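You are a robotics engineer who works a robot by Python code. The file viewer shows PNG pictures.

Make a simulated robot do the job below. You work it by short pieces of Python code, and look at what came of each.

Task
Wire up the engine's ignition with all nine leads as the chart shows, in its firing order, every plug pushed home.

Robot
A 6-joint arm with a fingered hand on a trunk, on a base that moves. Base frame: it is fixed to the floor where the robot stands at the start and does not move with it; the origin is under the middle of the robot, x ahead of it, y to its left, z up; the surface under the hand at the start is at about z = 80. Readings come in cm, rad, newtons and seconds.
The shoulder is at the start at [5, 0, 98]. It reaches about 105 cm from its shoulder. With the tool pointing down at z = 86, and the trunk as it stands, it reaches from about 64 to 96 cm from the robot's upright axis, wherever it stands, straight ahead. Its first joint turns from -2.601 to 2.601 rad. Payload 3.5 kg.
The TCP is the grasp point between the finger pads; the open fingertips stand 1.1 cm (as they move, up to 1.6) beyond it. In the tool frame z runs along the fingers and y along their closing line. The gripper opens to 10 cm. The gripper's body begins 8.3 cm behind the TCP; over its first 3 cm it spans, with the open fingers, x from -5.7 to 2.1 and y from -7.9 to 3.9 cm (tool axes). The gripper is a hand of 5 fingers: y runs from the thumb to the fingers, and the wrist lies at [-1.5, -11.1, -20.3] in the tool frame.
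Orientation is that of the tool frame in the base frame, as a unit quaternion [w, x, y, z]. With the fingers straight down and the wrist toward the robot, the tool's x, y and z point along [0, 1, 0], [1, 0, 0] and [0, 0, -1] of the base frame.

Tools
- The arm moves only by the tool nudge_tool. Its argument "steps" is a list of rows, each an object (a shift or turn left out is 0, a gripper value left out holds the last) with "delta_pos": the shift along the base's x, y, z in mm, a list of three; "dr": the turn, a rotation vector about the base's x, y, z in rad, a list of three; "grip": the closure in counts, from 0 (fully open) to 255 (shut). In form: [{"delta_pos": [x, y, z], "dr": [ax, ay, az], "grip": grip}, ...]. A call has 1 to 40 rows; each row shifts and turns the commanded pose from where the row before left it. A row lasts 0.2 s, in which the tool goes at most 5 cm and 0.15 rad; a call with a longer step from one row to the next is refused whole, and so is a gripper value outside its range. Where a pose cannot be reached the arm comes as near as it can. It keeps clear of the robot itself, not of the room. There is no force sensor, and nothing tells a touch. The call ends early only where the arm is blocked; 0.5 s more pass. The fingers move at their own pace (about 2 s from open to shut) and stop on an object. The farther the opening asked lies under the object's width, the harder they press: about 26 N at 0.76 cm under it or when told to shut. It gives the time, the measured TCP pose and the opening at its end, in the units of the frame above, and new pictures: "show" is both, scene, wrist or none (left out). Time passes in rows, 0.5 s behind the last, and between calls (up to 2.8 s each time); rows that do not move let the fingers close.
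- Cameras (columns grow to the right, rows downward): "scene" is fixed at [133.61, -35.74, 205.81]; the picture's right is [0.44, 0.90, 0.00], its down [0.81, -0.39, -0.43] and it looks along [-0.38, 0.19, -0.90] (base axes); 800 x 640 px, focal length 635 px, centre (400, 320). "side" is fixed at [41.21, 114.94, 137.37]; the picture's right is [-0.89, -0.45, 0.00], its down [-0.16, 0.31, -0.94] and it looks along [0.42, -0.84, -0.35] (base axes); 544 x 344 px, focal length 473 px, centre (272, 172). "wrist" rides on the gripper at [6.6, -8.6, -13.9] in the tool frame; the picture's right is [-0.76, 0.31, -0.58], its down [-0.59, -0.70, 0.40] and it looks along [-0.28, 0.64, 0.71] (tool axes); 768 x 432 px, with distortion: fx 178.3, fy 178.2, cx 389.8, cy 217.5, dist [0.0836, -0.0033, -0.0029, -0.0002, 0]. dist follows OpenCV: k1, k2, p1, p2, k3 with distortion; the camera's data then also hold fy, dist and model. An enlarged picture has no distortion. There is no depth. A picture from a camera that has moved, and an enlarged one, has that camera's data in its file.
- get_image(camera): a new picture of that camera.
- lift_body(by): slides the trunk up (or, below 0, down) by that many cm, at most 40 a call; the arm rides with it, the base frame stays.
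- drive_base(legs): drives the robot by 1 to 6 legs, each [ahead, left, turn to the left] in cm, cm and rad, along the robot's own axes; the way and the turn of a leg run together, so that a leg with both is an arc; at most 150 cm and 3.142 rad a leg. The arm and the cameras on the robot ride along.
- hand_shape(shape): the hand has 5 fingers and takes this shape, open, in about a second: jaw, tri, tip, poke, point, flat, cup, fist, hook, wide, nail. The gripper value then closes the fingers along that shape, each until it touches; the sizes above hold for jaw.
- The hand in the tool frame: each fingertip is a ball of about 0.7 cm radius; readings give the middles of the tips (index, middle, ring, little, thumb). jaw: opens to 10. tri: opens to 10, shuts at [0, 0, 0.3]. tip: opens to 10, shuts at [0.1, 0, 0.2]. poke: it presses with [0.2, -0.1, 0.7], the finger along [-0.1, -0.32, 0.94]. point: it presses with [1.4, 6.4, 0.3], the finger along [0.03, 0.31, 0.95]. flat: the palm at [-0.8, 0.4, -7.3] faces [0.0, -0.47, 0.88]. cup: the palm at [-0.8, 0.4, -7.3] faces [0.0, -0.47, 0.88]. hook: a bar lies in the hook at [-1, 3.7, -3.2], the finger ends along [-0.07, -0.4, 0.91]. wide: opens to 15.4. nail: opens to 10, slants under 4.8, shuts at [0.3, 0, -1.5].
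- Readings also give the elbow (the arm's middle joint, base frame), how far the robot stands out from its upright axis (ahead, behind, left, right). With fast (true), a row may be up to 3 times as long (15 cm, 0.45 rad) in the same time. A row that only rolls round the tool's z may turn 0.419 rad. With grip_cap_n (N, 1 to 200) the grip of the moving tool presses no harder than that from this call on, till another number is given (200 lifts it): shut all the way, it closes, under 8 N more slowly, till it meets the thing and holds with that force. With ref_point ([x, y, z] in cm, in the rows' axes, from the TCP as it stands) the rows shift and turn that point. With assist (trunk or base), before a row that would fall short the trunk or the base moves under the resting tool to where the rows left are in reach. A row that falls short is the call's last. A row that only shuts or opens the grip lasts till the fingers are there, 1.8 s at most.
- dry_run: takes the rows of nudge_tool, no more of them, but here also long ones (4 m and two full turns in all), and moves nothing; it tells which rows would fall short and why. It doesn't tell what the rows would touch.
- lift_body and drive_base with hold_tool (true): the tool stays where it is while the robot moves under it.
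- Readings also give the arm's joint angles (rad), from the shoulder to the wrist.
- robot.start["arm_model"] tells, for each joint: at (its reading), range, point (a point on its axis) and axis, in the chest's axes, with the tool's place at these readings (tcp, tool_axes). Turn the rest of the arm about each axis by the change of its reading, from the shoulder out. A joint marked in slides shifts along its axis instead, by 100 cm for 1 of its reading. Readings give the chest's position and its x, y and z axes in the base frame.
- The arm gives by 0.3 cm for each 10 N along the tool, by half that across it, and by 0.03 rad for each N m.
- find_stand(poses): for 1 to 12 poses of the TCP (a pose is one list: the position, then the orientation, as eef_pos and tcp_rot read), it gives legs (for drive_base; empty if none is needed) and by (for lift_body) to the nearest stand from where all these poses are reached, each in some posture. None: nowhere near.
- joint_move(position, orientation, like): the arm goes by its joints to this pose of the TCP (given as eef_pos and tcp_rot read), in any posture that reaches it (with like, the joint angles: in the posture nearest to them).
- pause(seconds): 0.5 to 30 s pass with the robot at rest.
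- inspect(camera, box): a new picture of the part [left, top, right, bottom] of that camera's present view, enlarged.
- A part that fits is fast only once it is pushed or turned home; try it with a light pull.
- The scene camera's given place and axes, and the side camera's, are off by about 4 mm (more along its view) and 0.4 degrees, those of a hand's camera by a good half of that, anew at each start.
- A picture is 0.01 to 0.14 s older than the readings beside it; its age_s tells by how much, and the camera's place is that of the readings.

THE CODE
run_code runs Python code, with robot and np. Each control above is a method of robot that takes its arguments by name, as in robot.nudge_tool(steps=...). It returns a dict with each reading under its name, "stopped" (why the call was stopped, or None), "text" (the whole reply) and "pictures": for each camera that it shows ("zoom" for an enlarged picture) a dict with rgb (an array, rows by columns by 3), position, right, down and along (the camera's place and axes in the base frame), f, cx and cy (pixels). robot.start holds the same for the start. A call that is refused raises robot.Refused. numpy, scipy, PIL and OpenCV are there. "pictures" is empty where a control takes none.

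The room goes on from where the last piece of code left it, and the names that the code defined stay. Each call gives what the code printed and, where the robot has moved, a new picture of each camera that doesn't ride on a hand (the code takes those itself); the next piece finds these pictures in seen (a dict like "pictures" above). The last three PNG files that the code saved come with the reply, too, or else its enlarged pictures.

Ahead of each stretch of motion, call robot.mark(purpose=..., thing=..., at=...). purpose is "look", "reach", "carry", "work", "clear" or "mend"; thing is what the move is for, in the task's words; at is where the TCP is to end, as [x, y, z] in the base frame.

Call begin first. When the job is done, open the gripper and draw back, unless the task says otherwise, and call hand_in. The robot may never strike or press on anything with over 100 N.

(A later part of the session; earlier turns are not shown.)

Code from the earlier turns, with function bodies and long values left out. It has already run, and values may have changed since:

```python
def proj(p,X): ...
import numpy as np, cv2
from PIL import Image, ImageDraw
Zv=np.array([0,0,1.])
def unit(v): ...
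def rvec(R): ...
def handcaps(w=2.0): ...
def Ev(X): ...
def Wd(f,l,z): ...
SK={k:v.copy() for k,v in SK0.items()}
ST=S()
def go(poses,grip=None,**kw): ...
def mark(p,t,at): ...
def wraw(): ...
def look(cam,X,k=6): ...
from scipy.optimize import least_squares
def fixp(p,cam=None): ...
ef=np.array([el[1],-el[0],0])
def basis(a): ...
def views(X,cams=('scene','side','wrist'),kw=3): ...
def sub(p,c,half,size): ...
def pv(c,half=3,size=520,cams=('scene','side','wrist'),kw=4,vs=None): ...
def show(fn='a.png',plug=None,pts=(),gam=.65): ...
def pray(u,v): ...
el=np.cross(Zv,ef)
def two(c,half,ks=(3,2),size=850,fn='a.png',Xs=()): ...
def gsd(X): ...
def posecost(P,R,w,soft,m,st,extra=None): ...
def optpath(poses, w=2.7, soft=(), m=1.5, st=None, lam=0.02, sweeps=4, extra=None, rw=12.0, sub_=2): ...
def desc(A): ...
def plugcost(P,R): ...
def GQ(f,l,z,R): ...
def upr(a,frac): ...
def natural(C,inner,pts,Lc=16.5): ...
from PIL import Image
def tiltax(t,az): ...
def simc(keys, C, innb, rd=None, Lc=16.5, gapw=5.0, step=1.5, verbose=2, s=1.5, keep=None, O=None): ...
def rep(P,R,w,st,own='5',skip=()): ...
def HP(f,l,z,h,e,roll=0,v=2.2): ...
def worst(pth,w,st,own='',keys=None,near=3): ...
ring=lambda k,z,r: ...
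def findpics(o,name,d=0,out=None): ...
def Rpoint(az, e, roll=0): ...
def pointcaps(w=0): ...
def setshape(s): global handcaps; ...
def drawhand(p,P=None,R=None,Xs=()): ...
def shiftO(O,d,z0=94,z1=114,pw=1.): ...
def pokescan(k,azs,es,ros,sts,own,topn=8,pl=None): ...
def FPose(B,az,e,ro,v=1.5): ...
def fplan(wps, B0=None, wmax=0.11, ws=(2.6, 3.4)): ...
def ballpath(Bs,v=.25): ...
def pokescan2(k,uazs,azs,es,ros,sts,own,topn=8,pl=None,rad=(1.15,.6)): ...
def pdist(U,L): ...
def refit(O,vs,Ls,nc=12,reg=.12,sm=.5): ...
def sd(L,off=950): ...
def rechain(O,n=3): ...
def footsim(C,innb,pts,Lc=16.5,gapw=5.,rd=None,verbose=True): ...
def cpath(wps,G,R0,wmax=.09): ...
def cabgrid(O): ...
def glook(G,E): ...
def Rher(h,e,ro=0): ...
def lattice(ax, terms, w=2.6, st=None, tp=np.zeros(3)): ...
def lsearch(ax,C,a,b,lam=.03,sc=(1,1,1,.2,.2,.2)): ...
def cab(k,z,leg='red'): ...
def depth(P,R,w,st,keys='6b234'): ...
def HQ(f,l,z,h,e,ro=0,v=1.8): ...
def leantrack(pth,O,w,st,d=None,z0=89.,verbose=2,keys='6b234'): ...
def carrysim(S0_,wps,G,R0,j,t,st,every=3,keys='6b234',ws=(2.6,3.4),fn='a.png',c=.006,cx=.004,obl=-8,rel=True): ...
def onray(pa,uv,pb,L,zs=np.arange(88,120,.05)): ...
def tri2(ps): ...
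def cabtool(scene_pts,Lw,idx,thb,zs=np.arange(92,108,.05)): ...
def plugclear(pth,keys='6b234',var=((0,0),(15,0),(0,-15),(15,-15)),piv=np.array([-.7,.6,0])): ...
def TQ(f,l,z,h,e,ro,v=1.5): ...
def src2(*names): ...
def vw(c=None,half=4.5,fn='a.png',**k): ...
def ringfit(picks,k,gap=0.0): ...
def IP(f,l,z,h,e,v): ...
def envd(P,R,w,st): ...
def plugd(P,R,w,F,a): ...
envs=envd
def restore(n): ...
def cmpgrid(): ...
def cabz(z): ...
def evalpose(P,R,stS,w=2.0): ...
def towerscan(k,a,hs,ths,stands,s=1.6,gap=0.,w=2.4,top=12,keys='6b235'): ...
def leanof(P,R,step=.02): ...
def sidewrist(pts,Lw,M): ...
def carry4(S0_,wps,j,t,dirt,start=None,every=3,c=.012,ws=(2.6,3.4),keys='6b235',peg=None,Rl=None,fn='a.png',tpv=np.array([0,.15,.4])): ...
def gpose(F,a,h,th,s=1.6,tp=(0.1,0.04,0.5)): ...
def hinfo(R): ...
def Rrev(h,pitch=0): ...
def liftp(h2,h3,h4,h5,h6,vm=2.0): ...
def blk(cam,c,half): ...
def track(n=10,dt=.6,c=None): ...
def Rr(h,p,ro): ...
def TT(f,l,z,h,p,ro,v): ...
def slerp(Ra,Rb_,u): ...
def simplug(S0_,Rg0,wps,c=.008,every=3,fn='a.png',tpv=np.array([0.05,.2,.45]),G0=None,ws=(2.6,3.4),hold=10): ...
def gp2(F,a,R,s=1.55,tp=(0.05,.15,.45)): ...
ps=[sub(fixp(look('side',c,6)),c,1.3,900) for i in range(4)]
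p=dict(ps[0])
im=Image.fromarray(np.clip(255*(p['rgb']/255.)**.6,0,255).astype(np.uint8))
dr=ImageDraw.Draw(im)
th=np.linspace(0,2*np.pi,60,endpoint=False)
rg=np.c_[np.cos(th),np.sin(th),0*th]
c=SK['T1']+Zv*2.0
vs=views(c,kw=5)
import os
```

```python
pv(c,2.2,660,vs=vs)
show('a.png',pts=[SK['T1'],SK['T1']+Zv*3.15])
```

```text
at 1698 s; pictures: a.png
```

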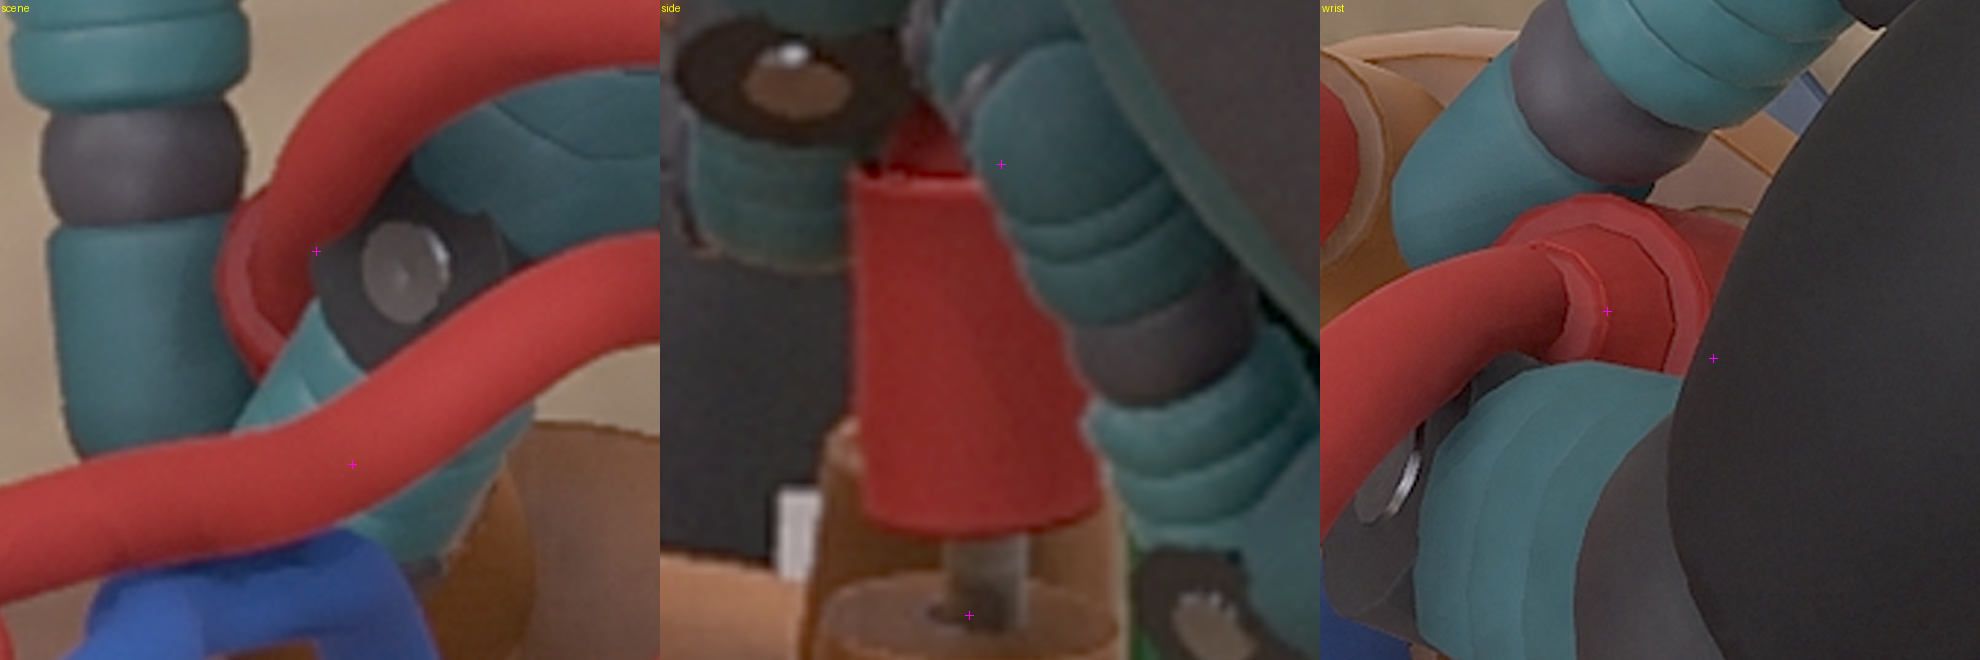

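```python
def rimfit(rims,sils,F,a,sp=1.,sa=.3):
    # rims: (s,r,[(u,v)..]); sils: (r,[(u,v)..]) points on the outline of a cylinder round the axis
    F=np.array(F,float); a=unit(a); u_,v_=basis(a); th=np.linspace(0,2*np.pi,720,endpoint=False)
    RR=[(s,r,[pray(*x) for x in ps]) for s,r,ps in rims]; SS=[(r,[pray(*x) for x in ps]) for r,ps in sils]
    def res(x):
        F2=F+x[:3]; a2=unit(a+x[3]*u_+x[4]*v_); u,v=basis(a2); C=np.outer(np.cos(th),u)+np.outer(np.sin(th),v); out=[]
        for s,r,rs in RR:
            X=F2+s*a2+r*C
            for o,d in rs: out.append(np.linalg.norm(np.cross(X-o,d),axis=1).min()/.03)
        for r,rs in SS:
            for o,d in rs: out.append((abs((F2-o)@unit(np.cross(a2,d)))-r)/.03)
        return np.r_[out,x[:3]/sp,x[3:]/sa]
    s=least_squares(res,np.zeros(5),diff_step=1e-2,x_scale=.1); x=s.x; F2=F+x[:3]; a2=unit(a+x[3]*u_+x[4]*v_)
    print('res',(s.fun[:-5]*.03).round(2))
    return F2,a2
def rpt(F,a,k='T1'):
    B=F+a*.7; f=lambda X:np.array([(X-SK[k])@ef,(X-SK[k])@el,(X-SK[k])[2]]).round(2)
    print('face',f(F),'ball',f(B),'ring',f(F-a*2.35),'tilt %.1f az %.0f'%(np.degrees(np.arccos(-a[2])),np.degrees(np.arctan2(-a@el,-a@ef))))
rims=[(-2.4,.8,[(1495,245),(1530,210),(1560,197),(1600,194),(1640,205),(1675,228),(1700,262),(1711,290),(235,205),(220,250),(216,285),(228,335),(258,385),(850,178),(900,188),(970,192)]),
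      (0,.8,[(866,512),(900,528),(975,536),(1050,526),(1095,510)])]
sils=[(.8,[(1665,208),(1725,221),(852,250),(857,400),(861,490),(1097,480)]),(.25,[(944,570),(1028,570)])]
for dl in (-.3,0,.3):
    F_,a_=rimfit(rims,sils,SK['T1']+Zv*.8+el*dl,-Zv+el*dl/2.4); rpt(F_,a_)
show('a.png',plug=(F_,a_,'red'),pts=[SK['T1']])
```

```text
res [ 0.01  0.04  0.05  0.05  0.05  0.05  0.04  0.03  0.03  0.09  0.08  0.01  0.12  0.07  0.02  0.03  0.01  0.01  0.02  0.03  0.01  0.05  0.05  0.03  0.02  0.01
 -0.06  0.03  0.02]
face [ 0.04 -0.17  0.77] ball [ 0.01 -0.23  0.07] ring [0.17 0.02 3.11] tilt 5.6 az 56
res [ 0.01  0.04  0.05  0.05  0.05  0.05  0.04  0.04  0.03  0.09  0.08  0.02  0.12  0.07  0.01  0.03  0.    0.01  0.02  0.03  0.01  0.05  0.05  0.03  0.02  0.01
 -0.06  0.03  0.02]
face [ 0.03 -0.15  0.77] ball [-0.01 -0.2   0.07] ring [0.17 0.02 3.11] tilt 5.4 az 50
res [ 0.04  0.06  0.05  0.04  0.03  0.03  0.03  0.03  0.03  0.09  0.08  0.04  0.09  0.07  0.02  0.02  0.01  0.06  0.04  0.07  0.05  0.05  0.08  0.04  0.02  0.
 -0.06  0.02  0.03]
face [-0.1   0.08  0.74] ball [-0.17  0.09  0.04] ring [0.15 0.02 3.07] tilt 6.3 az -13
at 1698 s; pictures: a.png
```

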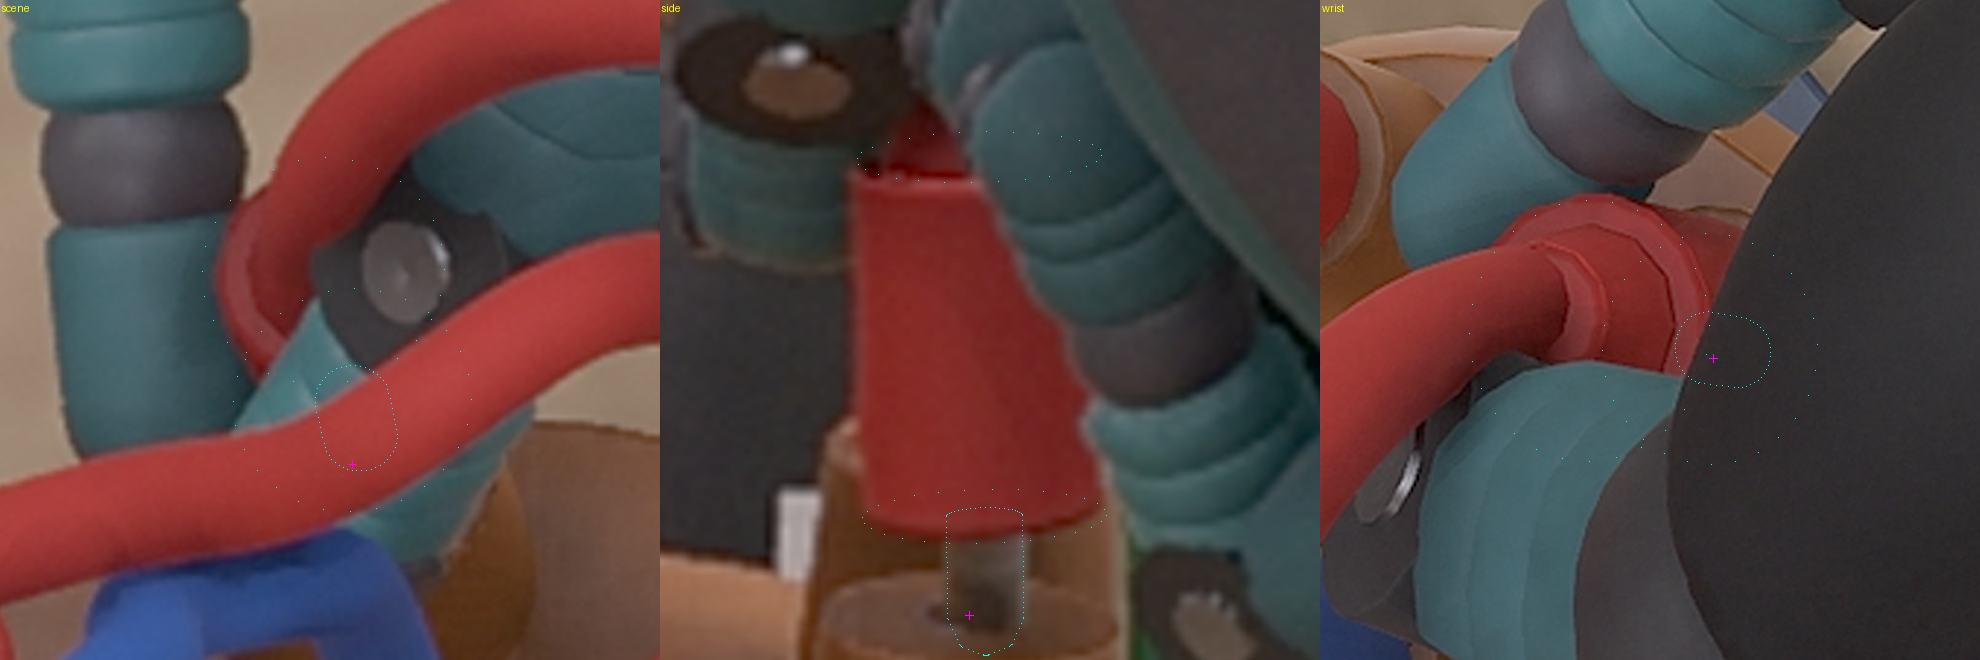

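```python
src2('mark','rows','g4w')
mark('work','red plug of lead 1 into tower 1',ST.Pc-Zv*.3-ef*.05)
go([(ST.Pc+(-Zv*.3-ef*.05)*t,ST.Rc) for t in (.5,1)],grip=255,grip_cap_n=12)
pv(c,2.2,660,kw=5); show('a.png',pts=[SK['T1'],SK['T1']+Zv*3.15])
```

```text
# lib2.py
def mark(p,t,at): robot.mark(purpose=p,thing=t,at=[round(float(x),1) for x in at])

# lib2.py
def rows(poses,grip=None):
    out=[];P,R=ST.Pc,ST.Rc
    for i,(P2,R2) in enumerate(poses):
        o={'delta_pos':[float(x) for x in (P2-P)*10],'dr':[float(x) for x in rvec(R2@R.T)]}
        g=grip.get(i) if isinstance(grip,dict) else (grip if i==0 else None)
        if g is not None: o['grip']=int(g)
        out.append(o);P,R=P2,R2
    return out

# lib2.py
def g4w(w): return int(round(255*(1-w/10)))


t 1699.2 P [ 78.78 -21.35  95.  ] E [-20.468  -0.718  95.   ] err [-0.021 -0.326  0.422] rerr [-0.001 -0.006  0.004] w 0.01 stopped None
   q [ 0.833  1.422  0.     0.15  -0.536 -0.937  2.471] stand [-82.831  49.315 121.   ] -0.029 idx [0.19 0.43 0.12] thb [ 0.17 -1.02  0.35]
at 1699 s; pictures: scene, side, a.png
```

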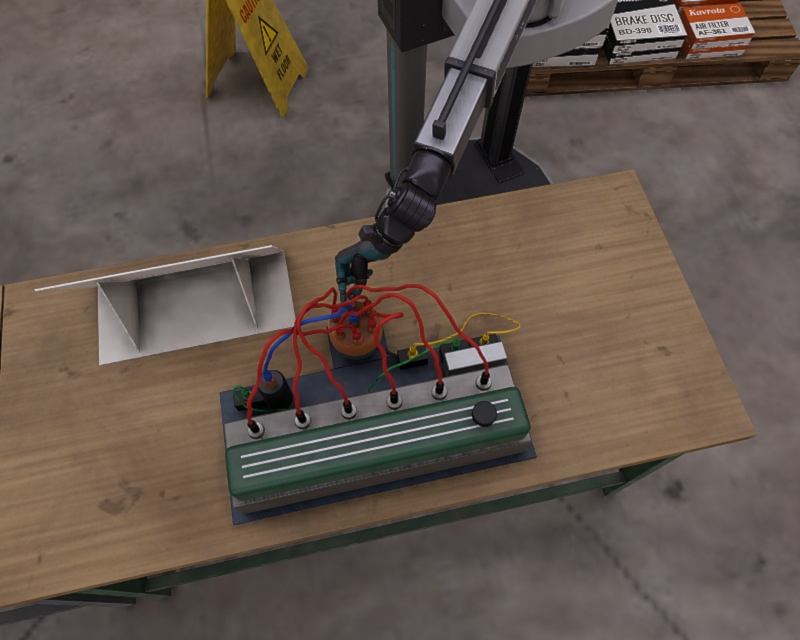

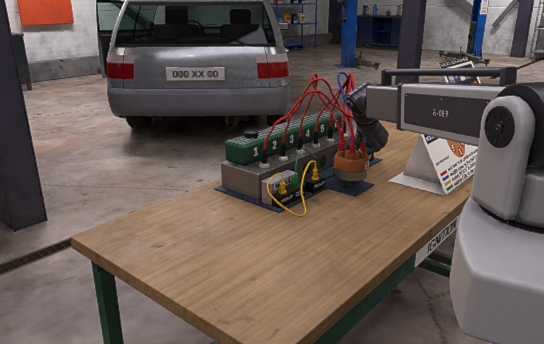

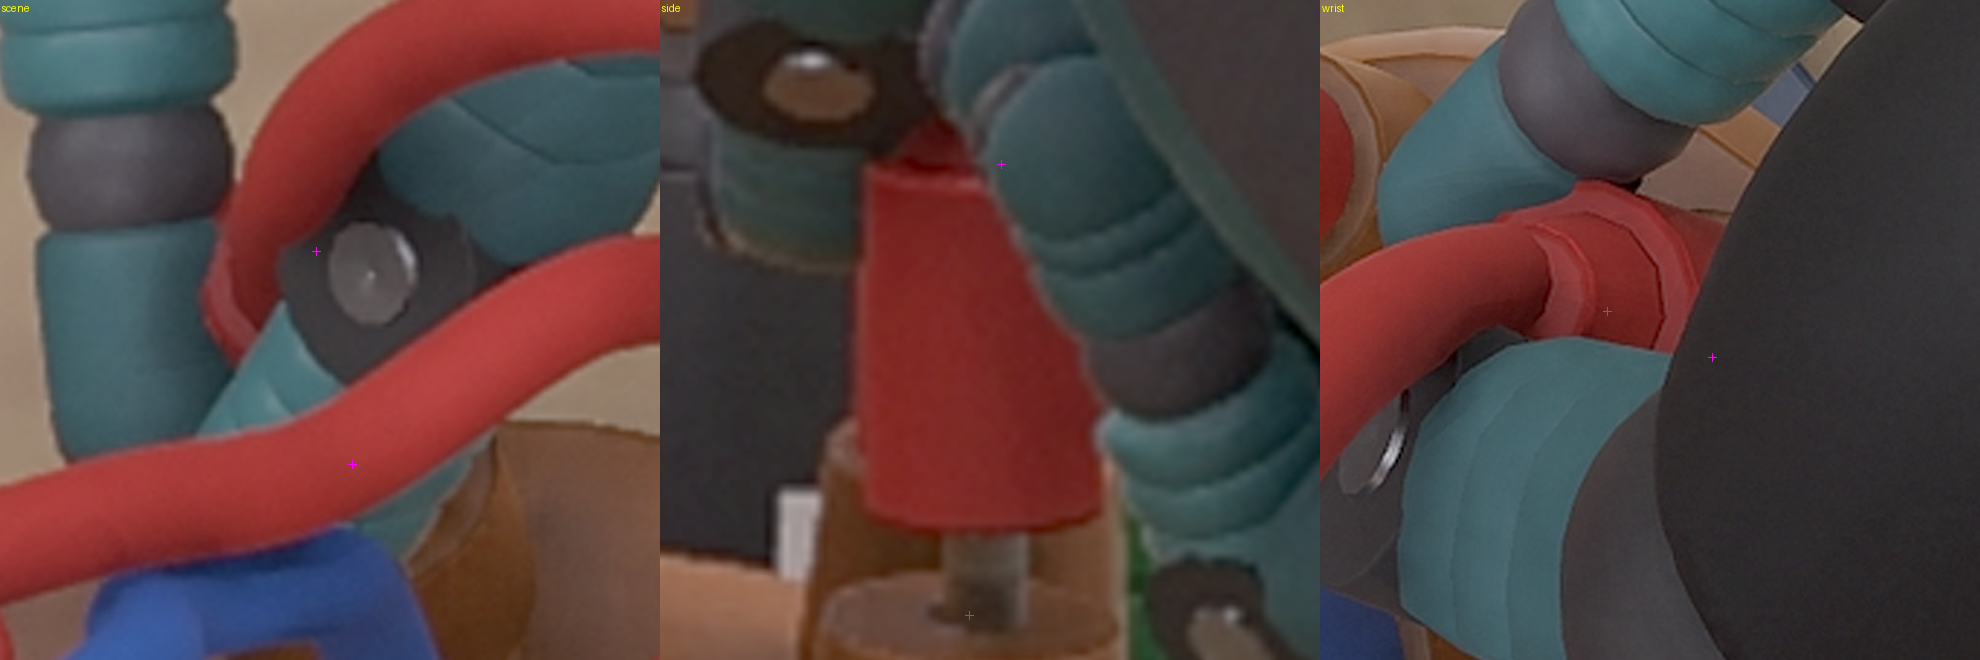

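```python
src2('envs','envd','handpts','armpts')
print(envs(ST.P,ST.R,0.0,ST.st))
print(worst([(ST.P,ST.R)],0.0,ST.st))
for t,Pc,Rc,P,R in ST.log[-26:]:
    e=P-Pc; print(t,Ev(Pc)[0].round(2),'err',np.array([e@ef,e@el,e[2]]).round(2),'rerr',(np.array([ef,el,Zv])@rvec(R@Rc.T)).round(3))
v=two(SK['T1']+Zv*2.5,6,(6,5),900,'b.png')
p=wraw(); 
```

```text
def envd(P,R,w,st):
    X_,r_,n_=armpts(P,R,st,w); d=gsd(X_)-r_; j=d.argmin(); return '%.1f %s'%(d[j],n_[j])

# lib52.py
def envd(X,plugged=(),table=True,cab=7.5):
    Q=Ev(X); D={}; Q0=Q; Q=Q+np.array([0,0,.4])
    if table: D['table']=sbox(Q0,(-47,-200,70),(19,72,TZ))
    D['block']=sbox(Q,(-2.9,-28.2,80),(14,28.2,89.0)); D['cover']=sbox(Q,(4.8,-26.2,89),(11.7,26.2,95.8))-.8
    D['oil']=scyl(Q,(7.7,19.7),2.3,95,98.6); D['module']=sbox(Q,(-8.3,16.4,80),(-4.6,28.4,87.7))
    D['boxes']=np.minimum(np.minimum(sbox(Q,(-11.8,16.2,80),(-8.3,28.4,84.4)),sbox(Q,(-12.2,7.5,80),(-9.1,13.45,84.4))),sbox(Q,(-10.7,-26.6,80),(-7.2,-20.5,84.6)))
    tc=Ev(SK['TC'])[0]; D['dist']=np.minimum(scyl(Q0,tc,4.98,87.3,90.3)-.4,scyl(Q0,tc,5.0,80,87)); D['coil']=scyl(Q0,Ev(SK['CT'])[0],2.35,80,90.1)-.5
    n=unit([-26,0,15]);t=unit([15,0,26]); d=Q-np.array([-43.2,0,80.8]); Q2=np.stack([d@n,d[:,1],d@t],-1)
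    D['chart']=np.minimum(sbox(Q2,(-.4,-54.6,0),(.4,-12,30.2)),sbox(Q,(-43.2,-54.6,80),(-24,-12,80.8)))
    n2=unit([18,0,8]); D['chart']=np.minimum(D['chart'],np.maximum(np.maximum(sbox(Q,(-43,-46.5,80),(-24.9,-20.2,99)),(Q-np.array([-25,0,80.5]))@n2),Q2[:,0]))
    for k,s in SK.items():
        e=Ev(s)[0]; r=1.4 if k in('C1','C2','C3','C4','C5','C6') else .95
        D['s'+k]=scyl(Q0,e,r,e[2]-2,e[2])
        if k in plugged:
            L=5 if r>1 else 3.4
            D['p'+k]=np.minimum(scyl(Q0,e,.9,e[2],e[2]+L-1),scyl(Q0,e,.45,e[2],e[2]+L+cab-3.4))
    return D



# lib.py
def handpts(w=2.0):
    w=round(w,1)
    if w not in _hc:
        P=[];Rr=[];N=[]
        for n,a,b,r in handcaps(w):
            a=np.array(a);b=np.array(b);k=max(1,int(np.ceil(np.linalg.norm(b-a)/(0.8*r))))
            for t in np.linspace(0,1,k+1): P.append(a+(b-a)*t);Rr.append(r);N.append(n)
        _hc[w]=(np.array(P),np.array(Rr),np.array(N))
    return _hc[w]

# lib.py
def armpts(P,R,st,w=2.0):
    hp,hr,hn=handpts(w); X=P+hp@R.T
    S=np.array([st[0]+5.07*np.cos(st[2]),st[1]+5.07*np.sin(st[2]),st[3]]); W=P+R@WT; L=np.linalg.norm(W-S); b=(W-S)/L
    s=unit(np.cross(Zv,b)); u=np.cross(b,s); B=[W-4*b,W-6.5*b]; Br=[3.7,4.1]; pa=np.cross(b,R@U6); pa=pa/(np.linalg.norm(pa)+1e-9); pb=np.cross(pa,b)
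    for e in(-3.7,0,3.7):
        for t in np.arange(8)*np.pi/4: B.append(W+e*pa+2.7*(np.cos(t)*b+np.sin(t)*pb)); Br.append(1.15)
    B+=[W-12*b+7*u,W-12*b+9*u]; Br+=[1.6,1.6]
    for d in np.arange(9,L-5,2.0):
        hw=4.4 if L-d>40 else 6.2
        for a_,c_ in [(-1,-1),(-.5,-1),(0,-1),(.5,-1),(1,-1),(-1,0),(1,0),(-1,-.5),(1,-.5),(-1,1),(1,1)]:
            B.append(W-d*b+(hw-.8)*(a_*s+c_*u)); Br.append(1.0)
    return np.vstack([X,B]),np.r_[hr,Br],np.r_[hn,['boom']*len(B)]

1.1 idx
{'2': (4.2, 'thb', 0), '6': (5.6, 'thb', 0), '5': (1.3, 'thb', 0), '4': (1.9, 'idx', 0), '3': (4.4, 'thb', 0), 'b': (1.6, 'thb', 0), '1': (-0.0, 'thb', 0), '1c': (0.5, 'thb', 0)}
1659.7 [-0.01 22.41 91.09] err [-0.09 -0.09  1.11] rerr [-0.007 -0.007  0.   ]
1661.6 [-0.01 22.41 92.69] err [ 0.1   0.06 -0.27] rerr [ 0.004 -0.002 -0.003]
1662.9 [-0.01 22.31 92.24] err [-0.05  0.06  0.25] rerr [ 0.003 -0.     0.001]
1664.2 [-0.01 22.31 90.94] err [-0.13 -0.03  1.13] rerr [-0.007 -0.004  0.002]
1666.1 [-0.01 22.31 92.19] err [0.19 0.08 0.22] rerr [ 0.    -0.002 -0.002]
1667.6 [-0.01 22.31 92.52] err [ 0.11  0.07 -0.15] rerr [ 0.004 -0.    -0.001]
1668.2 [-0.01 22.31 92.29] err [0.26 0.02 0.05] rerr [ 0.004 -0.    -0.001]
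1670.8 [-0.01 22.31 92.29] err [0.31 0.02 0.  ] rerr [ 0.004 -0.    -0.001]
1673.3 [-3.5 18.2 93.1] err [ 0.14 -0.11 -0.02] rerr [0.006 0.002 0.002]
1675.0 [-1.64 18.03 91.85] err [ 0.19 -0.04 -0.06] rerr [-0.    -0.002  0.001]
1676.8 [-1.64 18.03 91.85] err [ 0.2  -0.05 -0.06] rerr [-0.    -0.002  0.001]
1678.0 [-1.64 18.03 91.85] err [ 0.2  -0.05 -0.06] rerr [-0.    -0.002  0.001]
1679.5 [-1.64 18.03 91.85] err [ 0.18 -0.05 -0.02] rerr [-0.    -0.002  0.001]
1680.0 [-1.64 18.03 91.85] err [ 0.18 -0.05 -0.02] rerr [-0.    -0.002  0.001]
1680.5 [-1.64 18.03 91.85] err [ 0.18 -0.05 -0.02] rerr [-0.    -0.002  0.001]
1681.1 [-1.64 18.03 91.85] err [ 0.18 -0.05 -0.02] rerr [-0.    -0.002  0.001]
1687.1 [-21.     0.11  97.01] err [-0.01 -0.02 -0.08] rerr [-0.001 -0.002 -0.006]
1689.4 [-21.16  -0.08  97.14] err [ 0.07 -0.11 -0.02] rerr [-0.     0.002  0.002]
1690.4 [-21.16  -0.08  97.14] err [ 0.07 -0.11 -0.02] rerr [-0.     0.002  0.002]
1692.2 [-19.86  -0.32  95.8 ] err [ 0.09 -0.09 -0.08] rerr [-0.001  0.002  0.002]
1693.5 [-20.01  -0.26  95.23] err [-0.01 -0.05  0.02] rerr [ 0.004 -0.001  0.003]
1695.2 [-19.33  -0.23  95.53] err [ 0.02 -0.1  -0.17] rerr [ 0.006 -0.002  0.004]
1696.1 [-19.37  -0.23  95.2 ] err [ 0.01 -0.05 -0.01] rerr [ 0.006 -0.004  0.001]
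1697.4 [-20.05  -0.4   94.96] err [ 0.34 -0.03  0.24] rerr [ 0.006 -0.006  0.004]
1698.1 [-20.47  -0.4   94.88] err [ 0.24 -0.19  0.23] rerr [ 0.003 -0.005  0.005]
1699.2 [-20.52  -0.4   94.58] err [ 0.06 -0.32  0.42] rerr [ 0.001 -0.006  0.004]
at 1699 s; pictures: b.png
```

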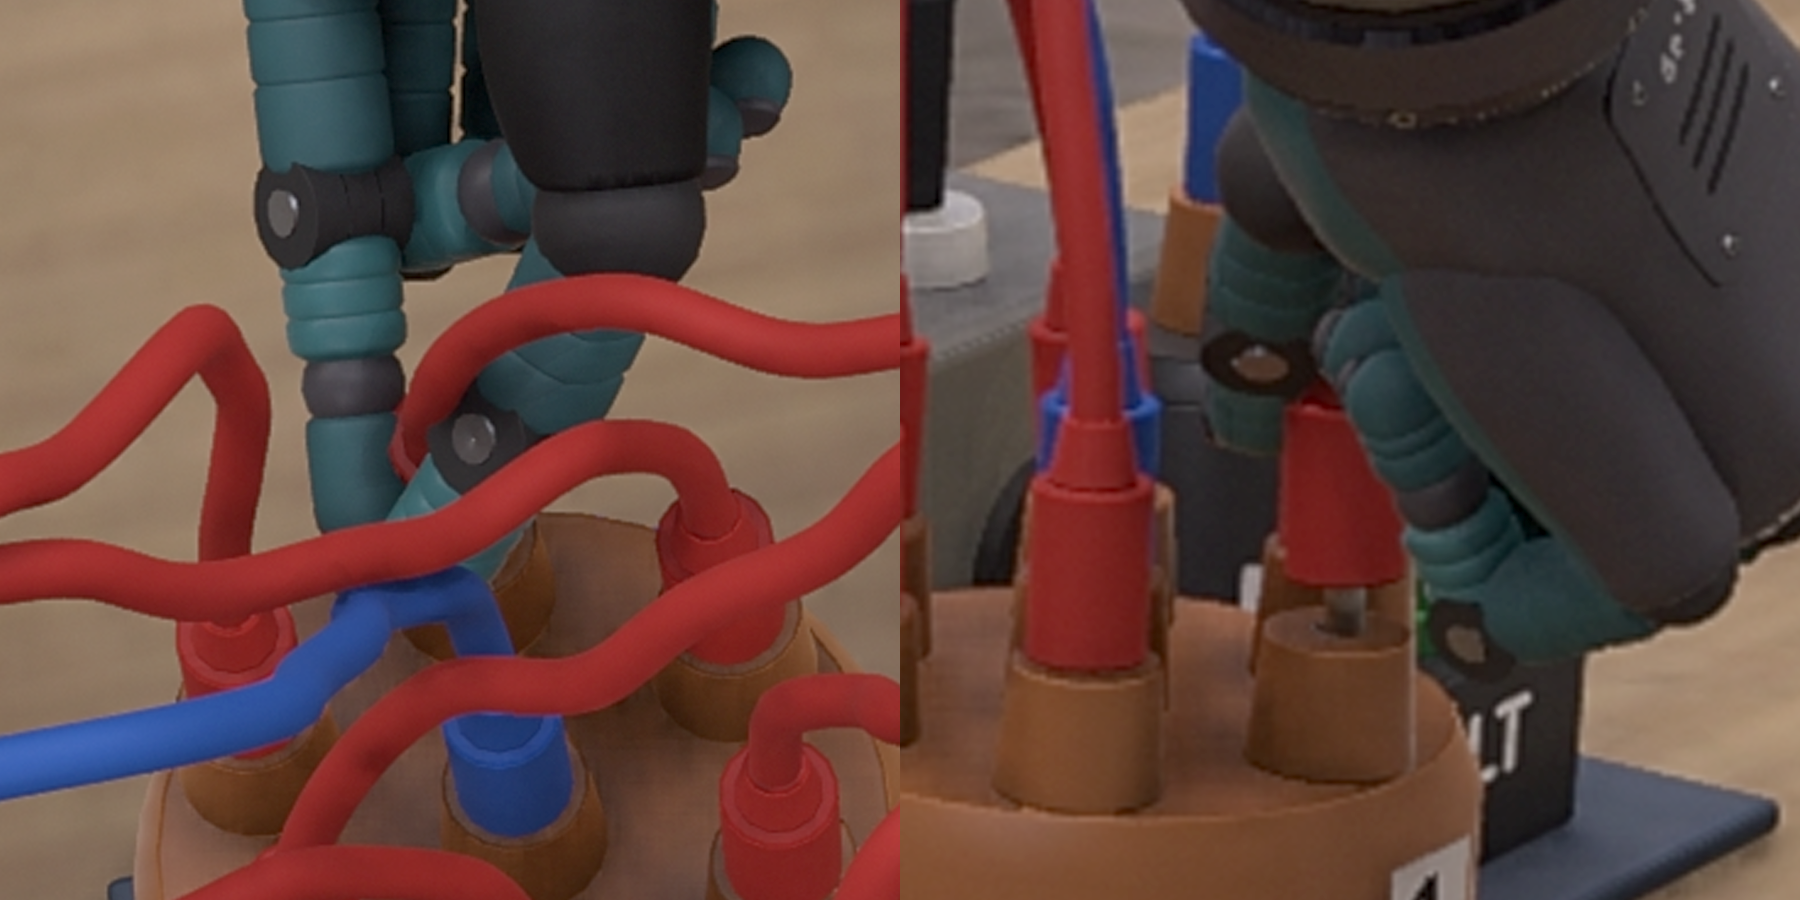

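```python
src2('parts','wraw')
c2=SK['T1']+Zv*3.0
wraw()
pw=sub(fixp(look('wrist',c2,6)),c2,1.6,950)
c=SK['T1']+Zv*1.5
ps=[sub(fixp(look('side',c,6)),c,2.1,950) for i in range(4)]
p=dict(ps[0]); p['rgb']=np.mean([x['rgb'].astype(float) for x in ps],0).astype(np.uint8)
ST.pv=[pw,p]; ST.pvs=950
show('a.png',pts=[SK['T1'],SK['T1']+Zv*3.15],gam=.55)
```

```text
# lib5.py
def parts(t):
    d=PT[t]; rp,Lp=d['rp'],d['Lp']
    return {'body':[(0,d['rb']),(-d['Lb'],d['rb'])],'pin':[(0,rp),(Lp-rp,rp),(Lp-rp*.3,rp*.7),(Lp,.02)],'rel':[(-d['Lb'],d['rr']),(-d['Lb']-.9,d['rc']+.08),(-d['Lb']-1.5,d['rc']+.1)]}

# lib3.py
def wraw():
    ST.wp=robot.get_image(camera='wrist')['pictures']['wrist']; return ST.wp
at 1699 s; pictures: a.png
```

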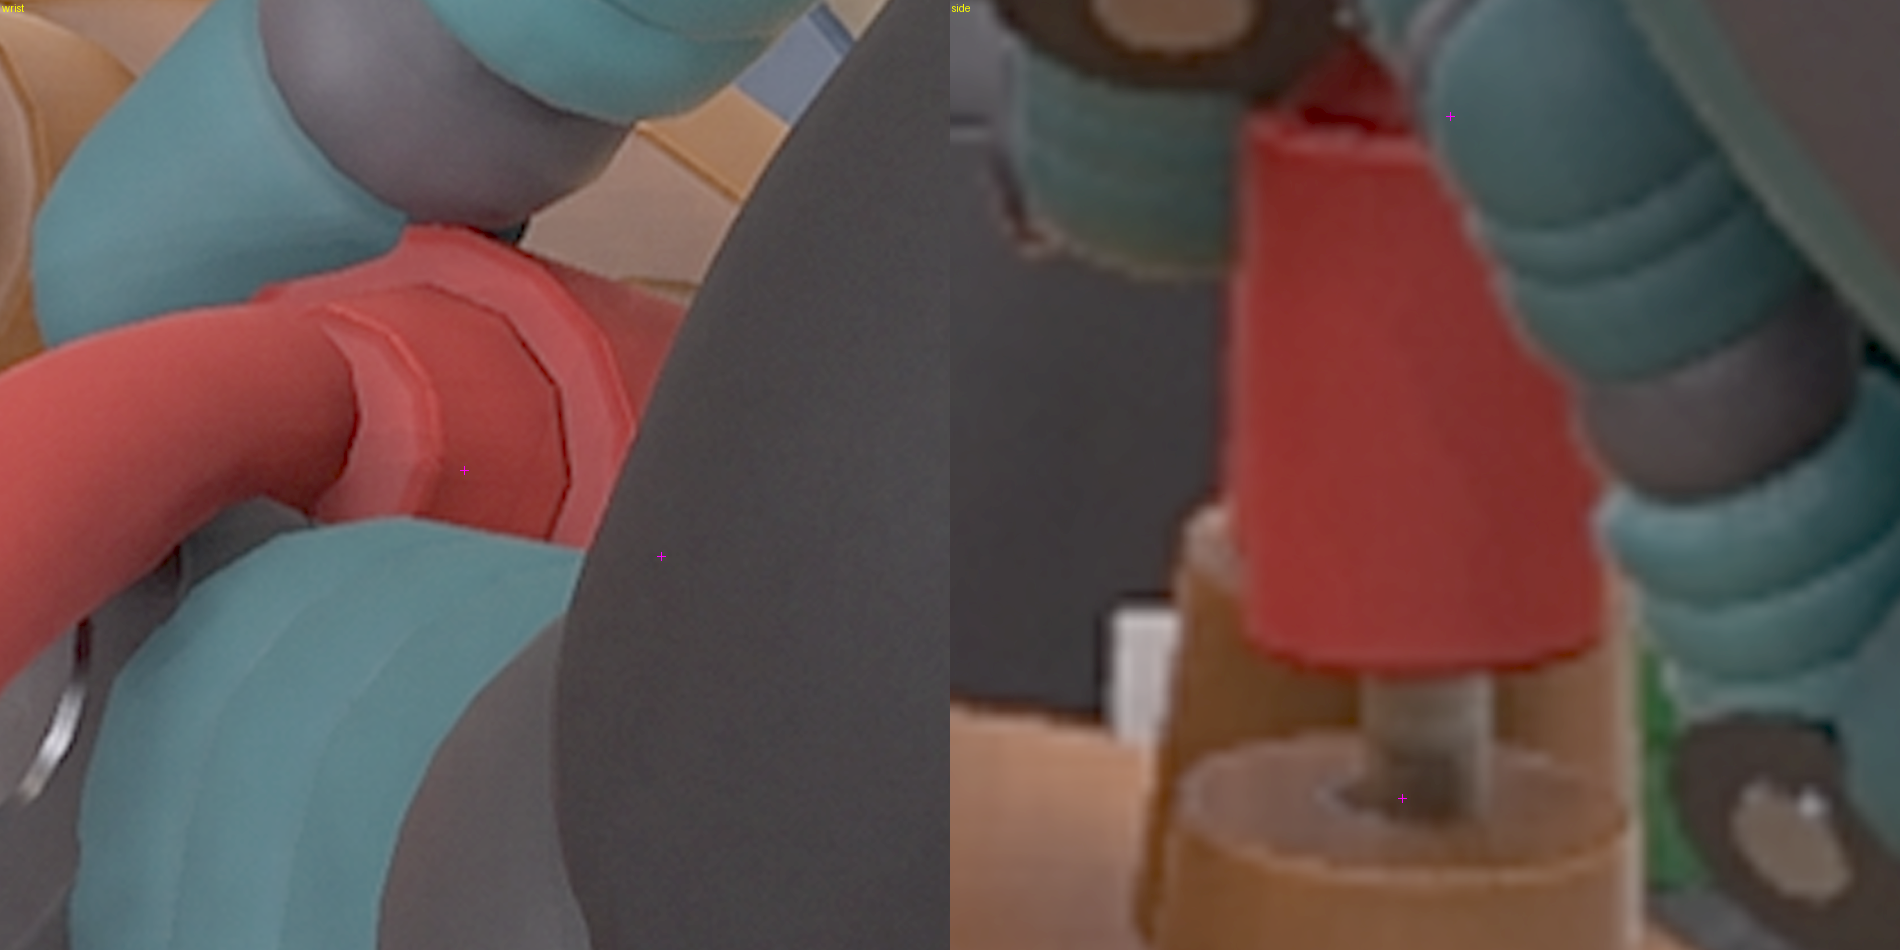

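```python
def rimfit(rims,sils,F,a,sp=1.,sa=.3,pr=True):
    F=np.array(F,float); a=unit(a); u_,v_=basis(a)
    RR=[(s,r,[pray(*x) for x in ps]) for s,r,ps in rims]; SS=[(r,[pray(*x) for x in ps]) for r,ps in sils]
    def res(x):
        F2=F+x[:3]; a2=unit(a+x[3]*u_+x[4]*v_); out=[]; j=5
        for s,r,rs in RR:
            if r<0: r=-r+x[j]; j+=1
            Cn=F2+s*a2
            for o,d in rs:
                t=(Cn-o)@a2/(d@a2); X=o+t*d; rad=X-Cn; n=unit(rad); tg=np.cross(a2,n); m=unit(np.cross(tg,d))
                out.append((np.linalg.norm(rad)-r)*abs(m@n)/.02)
        for r,rs in SS:
            for o,d in rs: out.append((abs((F2-o)@unit(np.cross(a2,d)))-r)/.02)
        return np.r_[out,x[:3]/sp,x[3:5]/sa,x[5:]/.05]
    nf=sum(r<0 for s,r,ps in rims)
    s=least_squares(res,np.zeros(5+nf)); x=s.x; F2=F+x[:3]; a2=unit(a+x[3]*u_+x[4]*v_)
    if pr: print('res',(s.fun[:-5-nf]*.02).round(2),'dr',x[5:].round(2))
    return F2,a2
rims=[(-2.4,-.8,[(410,226),(475,232),(545,262),(605,335),(634,425)]),
      (-2.45,-.6,[(345,298),(425,284),(497,311),(555,385),(570,480),(552,536)]),
      (-3.3,-.45,[(320,305),(350,308),(395,335),(430,385),(442,455),(415,512)]),
      (-2.42,.8,[(1300,146),(1400,155)]),
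      (0,.8,[(1300,660),(1420,674),(1520,665)])]
sils=[(.8,[(560,263),(680,304),(1243,200),(1240,400),(1245,600),(1603,600)]),(.25,[(1362,700),(1494,700),(1494,770)])]
for s3 in (-3.25,-3.35):
    rims[2]=(s3,)+rims[2][1:]
    F_,a_=rimfit(rims,sils,SK['T1']+Zv*.8,-Zv); rpt(F_,a_)
show('a.png',plug=(F_,a_,'red'),pts=[SK['T1']],gam=.55)
```

```text
res [-0.03 -0.01  0.02  0.01  0.01 -0.02 -0.    0.01  0.01  0.01 -0.    0.02  0.02  0.01 -0.01 -0.01 -0.04  0.05  0.04 -0.02 -0.02 -0.03  0.02  0.03  0.03  0.03
  0.   -0.05  0.04  0.03  0.04] dr [ 0.02  0.01 -0.02]
face [ 0.02 -0.17  0.73] ball [-0.03 -0.17  0.03] ring [ 0.17 -0.16  3.07] tilt 3.7 az 2
res [-0.02 -0.01  0.02  0.01  0.   -0.02  0.    0.01  0.01  0.01 -0.01  0.01  0.02  0.01 -0.   -0.   -0.04  0.04  0.03 -0.02 -0.02 -0.03  0.02  0.03  0.03  0.03
  0.   -0.05  0.04  0.03  0.04] dr [ 0.02  0.   -0.01]
face [ 0.03 -0.2   0.73] ball [-0.   -0.22  0.03] ring [ 0.17 -0.16  3.08] tilt 3.4 az 18
at 1699 s; pictures: a.png
```

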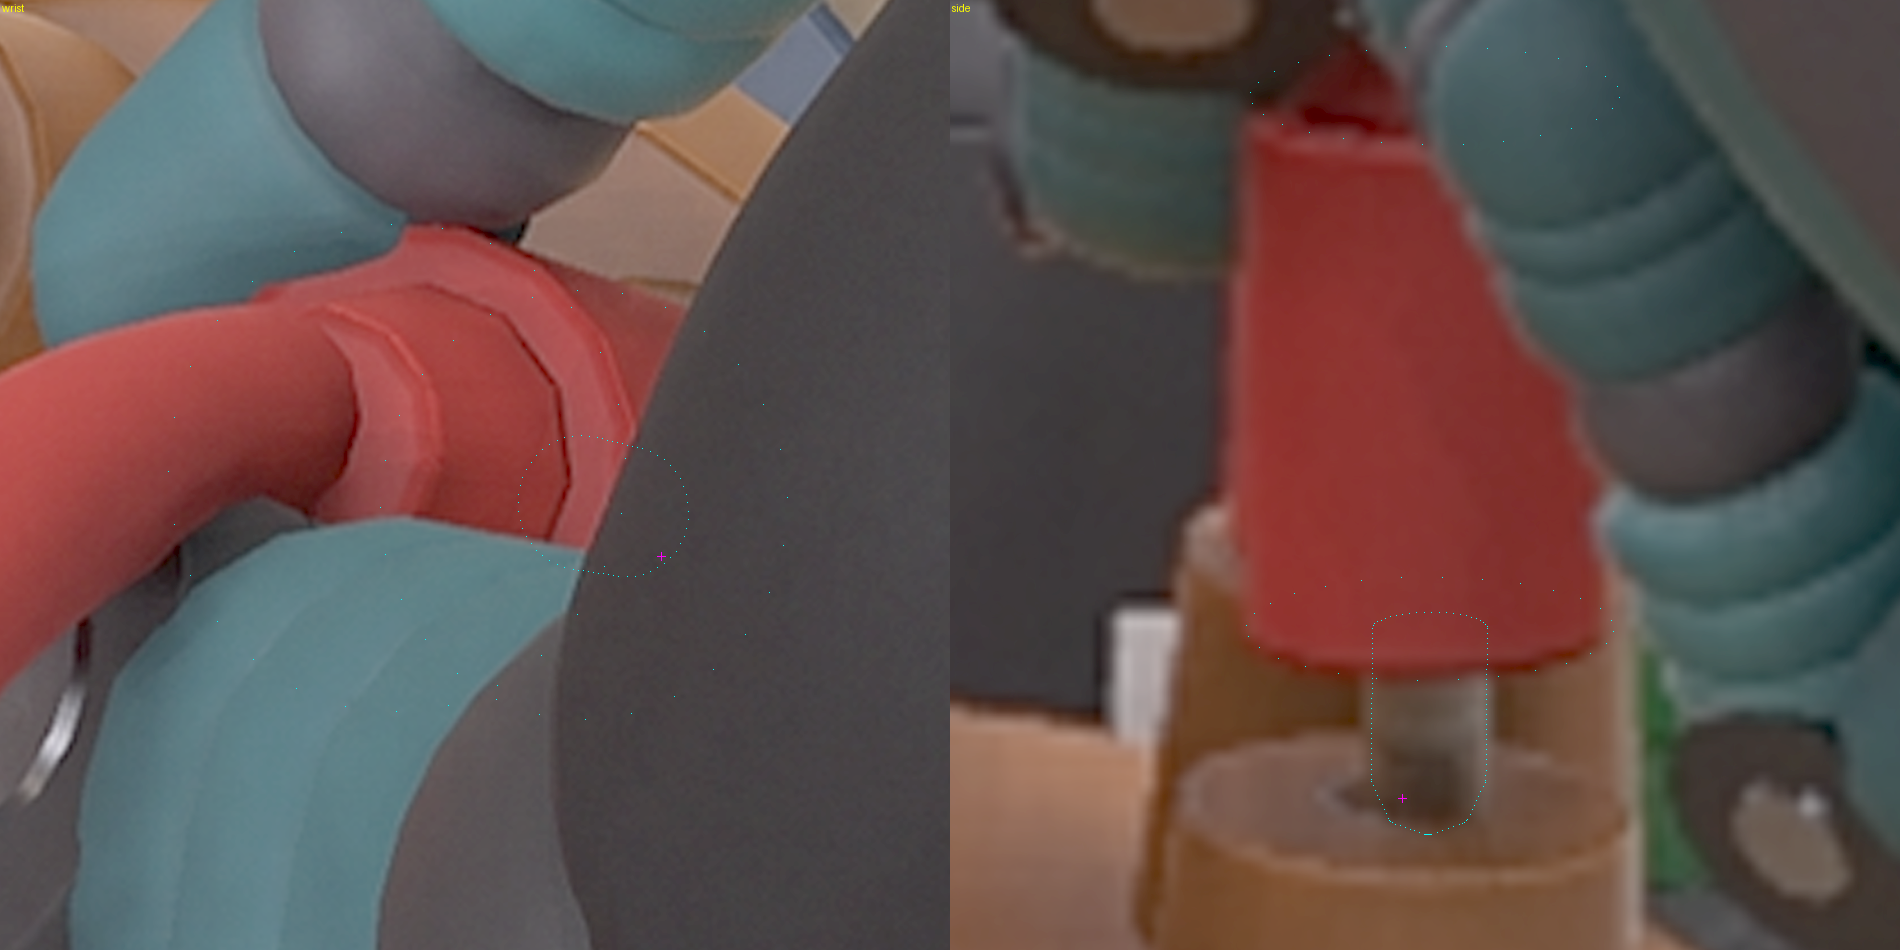

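```python
E3=np.array([ef,el,Zv]); rl=lambda X:(E3@(np.array(X)-SK['T1'])).round(2)
print(Ev(SK['T1'])[0], 'tcp',rl(ST.P),'idx',rl(ST.P+ST.R@ST.tips[0]),'thb',rl(ST.P+ST.R@ST.tips[4]))
print('axes',(E3@ST.R).round(2).T)
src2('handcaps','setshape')
for n,a,b,r in handcaps(0.0):
    print(n,rl(ST.P+ST.R@np.array(a)),rl(ST.P+ST.R@np.array(b)),r)
c=SK['T1']+Zv*2.5
pv(c,3.2,660,kw=4); show('a.png',plug=(F_,a_,'red'),pts=[ST.P+ST.R@ST.tips[0],ST.P+ST.R@ST.tips[4],ST.P])
```

```text
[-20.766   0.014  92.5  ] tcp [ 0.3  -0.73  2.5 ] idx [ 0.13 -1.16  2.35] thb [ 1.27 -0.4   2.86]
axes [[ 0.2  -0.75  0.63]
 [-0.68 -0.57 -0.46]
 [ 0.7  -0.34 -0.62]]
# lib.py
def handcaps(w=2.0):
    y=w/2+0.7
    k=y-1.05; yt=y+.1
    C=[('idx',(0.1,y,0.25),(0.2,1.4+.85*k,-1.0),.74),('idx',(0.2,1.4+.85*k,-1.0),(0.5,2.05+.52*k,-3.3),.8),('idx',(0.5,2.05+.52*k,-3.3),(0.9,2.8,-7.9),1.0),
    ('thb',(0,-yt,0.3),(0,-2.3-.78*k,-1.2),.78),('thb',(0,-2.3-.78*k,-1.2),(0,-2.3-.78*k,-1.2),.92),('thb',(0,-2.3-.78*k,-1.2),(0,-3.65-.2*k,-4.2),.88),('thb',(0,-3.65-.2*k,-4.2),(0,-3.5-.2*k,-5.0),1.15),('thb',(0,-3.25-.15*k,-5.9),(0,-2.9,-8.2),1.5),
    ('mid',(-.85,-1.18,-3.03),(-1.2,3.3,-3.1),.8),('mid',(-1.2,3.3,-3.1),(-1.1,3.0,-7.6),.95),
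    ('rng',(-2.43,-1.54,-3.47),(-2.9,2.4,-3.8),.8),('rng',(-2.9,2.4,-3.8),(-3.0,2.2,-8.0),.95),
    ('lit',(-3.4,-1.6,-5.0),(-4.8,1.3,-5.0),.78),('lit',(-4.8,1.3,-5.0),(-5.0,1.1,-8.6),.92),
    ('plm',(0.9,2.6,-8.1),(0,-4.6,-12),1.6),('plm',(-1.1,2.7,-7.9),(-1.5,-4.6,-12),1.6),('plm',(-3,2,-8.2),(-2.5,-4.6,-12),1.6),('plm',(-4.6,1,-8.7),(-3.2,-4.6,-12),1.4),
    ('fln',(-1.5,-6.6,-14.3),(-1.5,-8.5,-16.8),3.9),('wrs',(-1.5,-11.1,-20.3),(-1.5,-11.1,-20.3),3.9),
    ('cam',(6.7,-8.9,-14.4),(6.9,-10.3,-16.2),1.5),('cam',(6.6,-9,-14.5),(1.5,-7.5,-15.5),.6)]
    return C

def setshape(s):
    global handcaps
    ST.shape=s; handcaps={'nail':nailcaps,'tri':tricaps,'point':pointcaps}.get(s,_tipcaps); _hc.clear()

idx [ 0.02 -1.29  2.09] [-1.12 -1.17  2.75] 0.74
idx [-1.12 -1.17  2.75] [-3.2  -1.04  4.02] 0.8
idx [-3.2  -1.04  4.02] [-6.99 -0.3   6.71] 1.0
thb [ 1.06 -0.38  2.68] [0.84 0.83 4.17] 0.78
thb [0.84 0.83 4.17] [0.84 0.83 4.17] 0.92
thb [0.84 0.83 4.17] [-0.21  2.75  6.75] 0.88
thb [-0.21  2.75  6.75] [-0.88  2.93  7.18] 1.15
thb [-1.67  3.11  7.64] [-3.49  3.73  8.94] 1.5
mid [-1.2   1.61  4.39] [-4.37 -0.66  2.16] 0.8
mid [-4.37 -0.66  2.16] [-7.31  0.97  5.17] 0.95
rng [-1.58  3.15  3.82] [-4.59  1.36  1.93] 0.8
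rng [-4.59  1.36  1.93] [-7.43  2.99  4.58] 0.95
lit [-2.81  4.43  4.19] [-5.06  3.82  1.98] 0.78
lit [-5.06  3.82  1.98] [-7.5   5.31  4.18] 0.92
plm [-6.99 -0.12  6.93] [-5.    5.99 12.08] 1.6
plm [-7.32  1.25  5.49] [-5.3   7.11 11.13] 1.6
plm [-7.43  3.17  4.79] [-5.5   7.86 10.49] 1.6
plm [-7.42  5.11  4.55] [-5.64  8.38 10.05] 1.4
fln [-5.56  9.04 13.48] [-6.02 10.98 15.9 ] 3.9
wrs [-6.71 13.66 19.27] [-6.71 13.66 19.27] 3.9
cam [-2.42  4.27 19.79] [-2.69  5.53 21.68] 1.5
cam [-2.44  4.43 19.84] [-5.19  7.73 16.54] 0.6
at 1699 s; pictures: a.png
```

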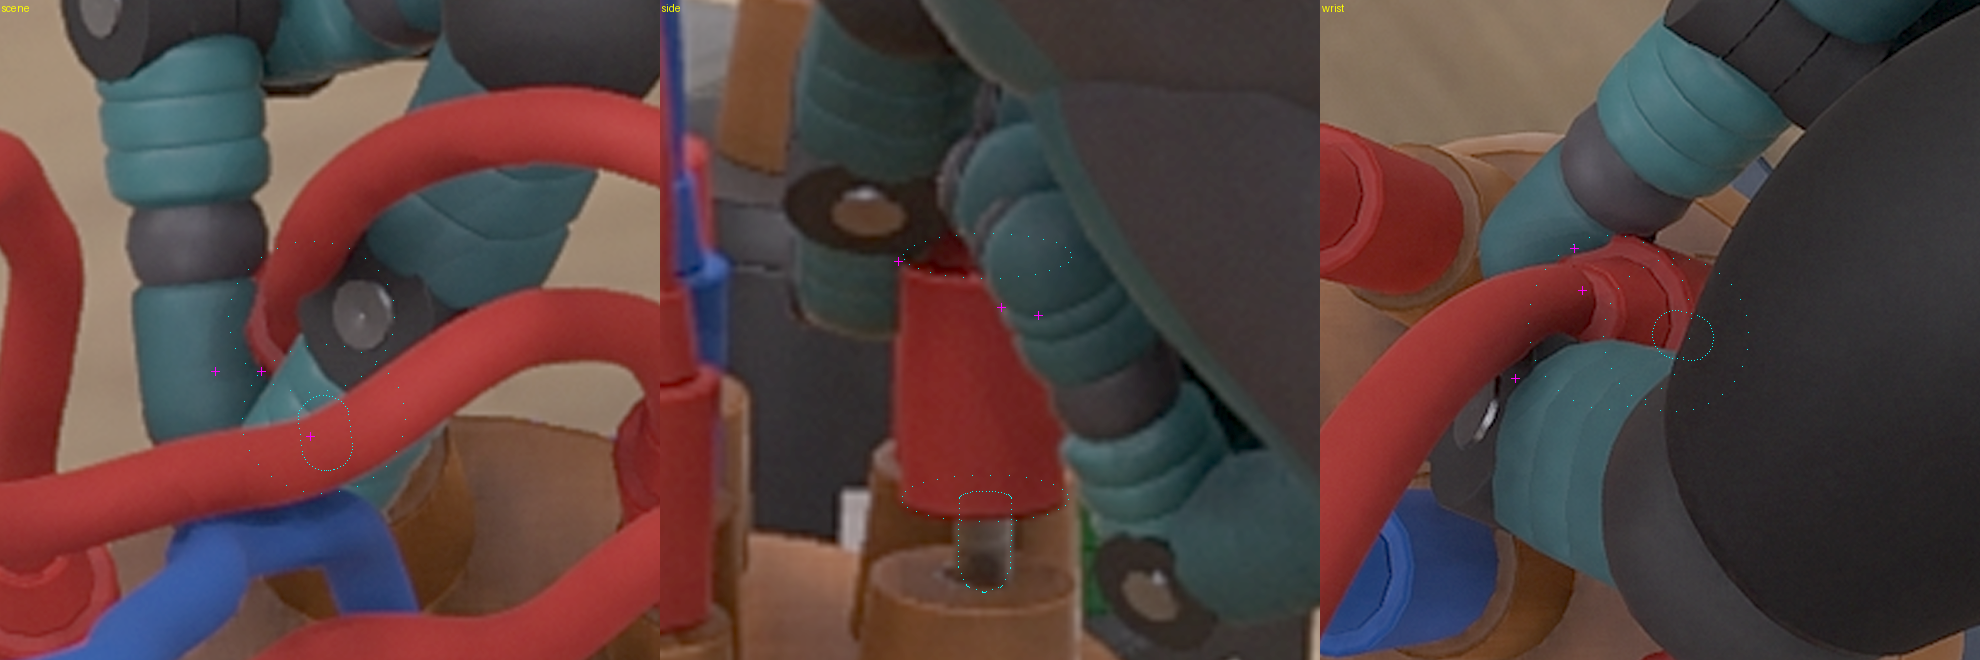

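```python
def T1pic(fn='a.png'):
    c=SK['T1']+Zv*1.7
    pv(c,2.3,660,kw=5); show(fn,pts=[SK['T1'],SK['T1']+Zv*3.1])
    e=ST.P-ST.Pc; print('tcp',rl(ST.P),'err',(E3@e).round(2),'idx',rl(ST.P+ST.R@ST.tips[0]),'thb',rl(ST.P+ST.R@ST.tips[4]))
mark('work','red plug of lead 1 into tower 1',ST.Pc-ef*.4)
go([(ST.Pc+(-ef*.4)*t,ST.Rc) for t in (.33,.67,1)])
T1pic()
```

```text
t 1700.3 P [ 78.58 -21.19  94.86] E [-20.7   -0.61  94.86] err [ 0.168 -0.26   0.282] rerr [ 0.001 -0.005  0.004] w 0.01 stopped None
   q [ 0.836  1.421  0.     0.148 -0.534 -0.935  2.47 ] stand [-82.823  49.328 120.99 ] -0.029 idx [0.36 0.19 0.07] thb [ 0.2  -0.84  0.42]
tcp [ 0.07 -0.62  2.36] err [ 0.22 -0.21  0.28] idx [ 0.06 -1.03  2.46] thb [ 0.98 -0.44  2.61]
at 1700 s; pictures: scene, side, a.png
```

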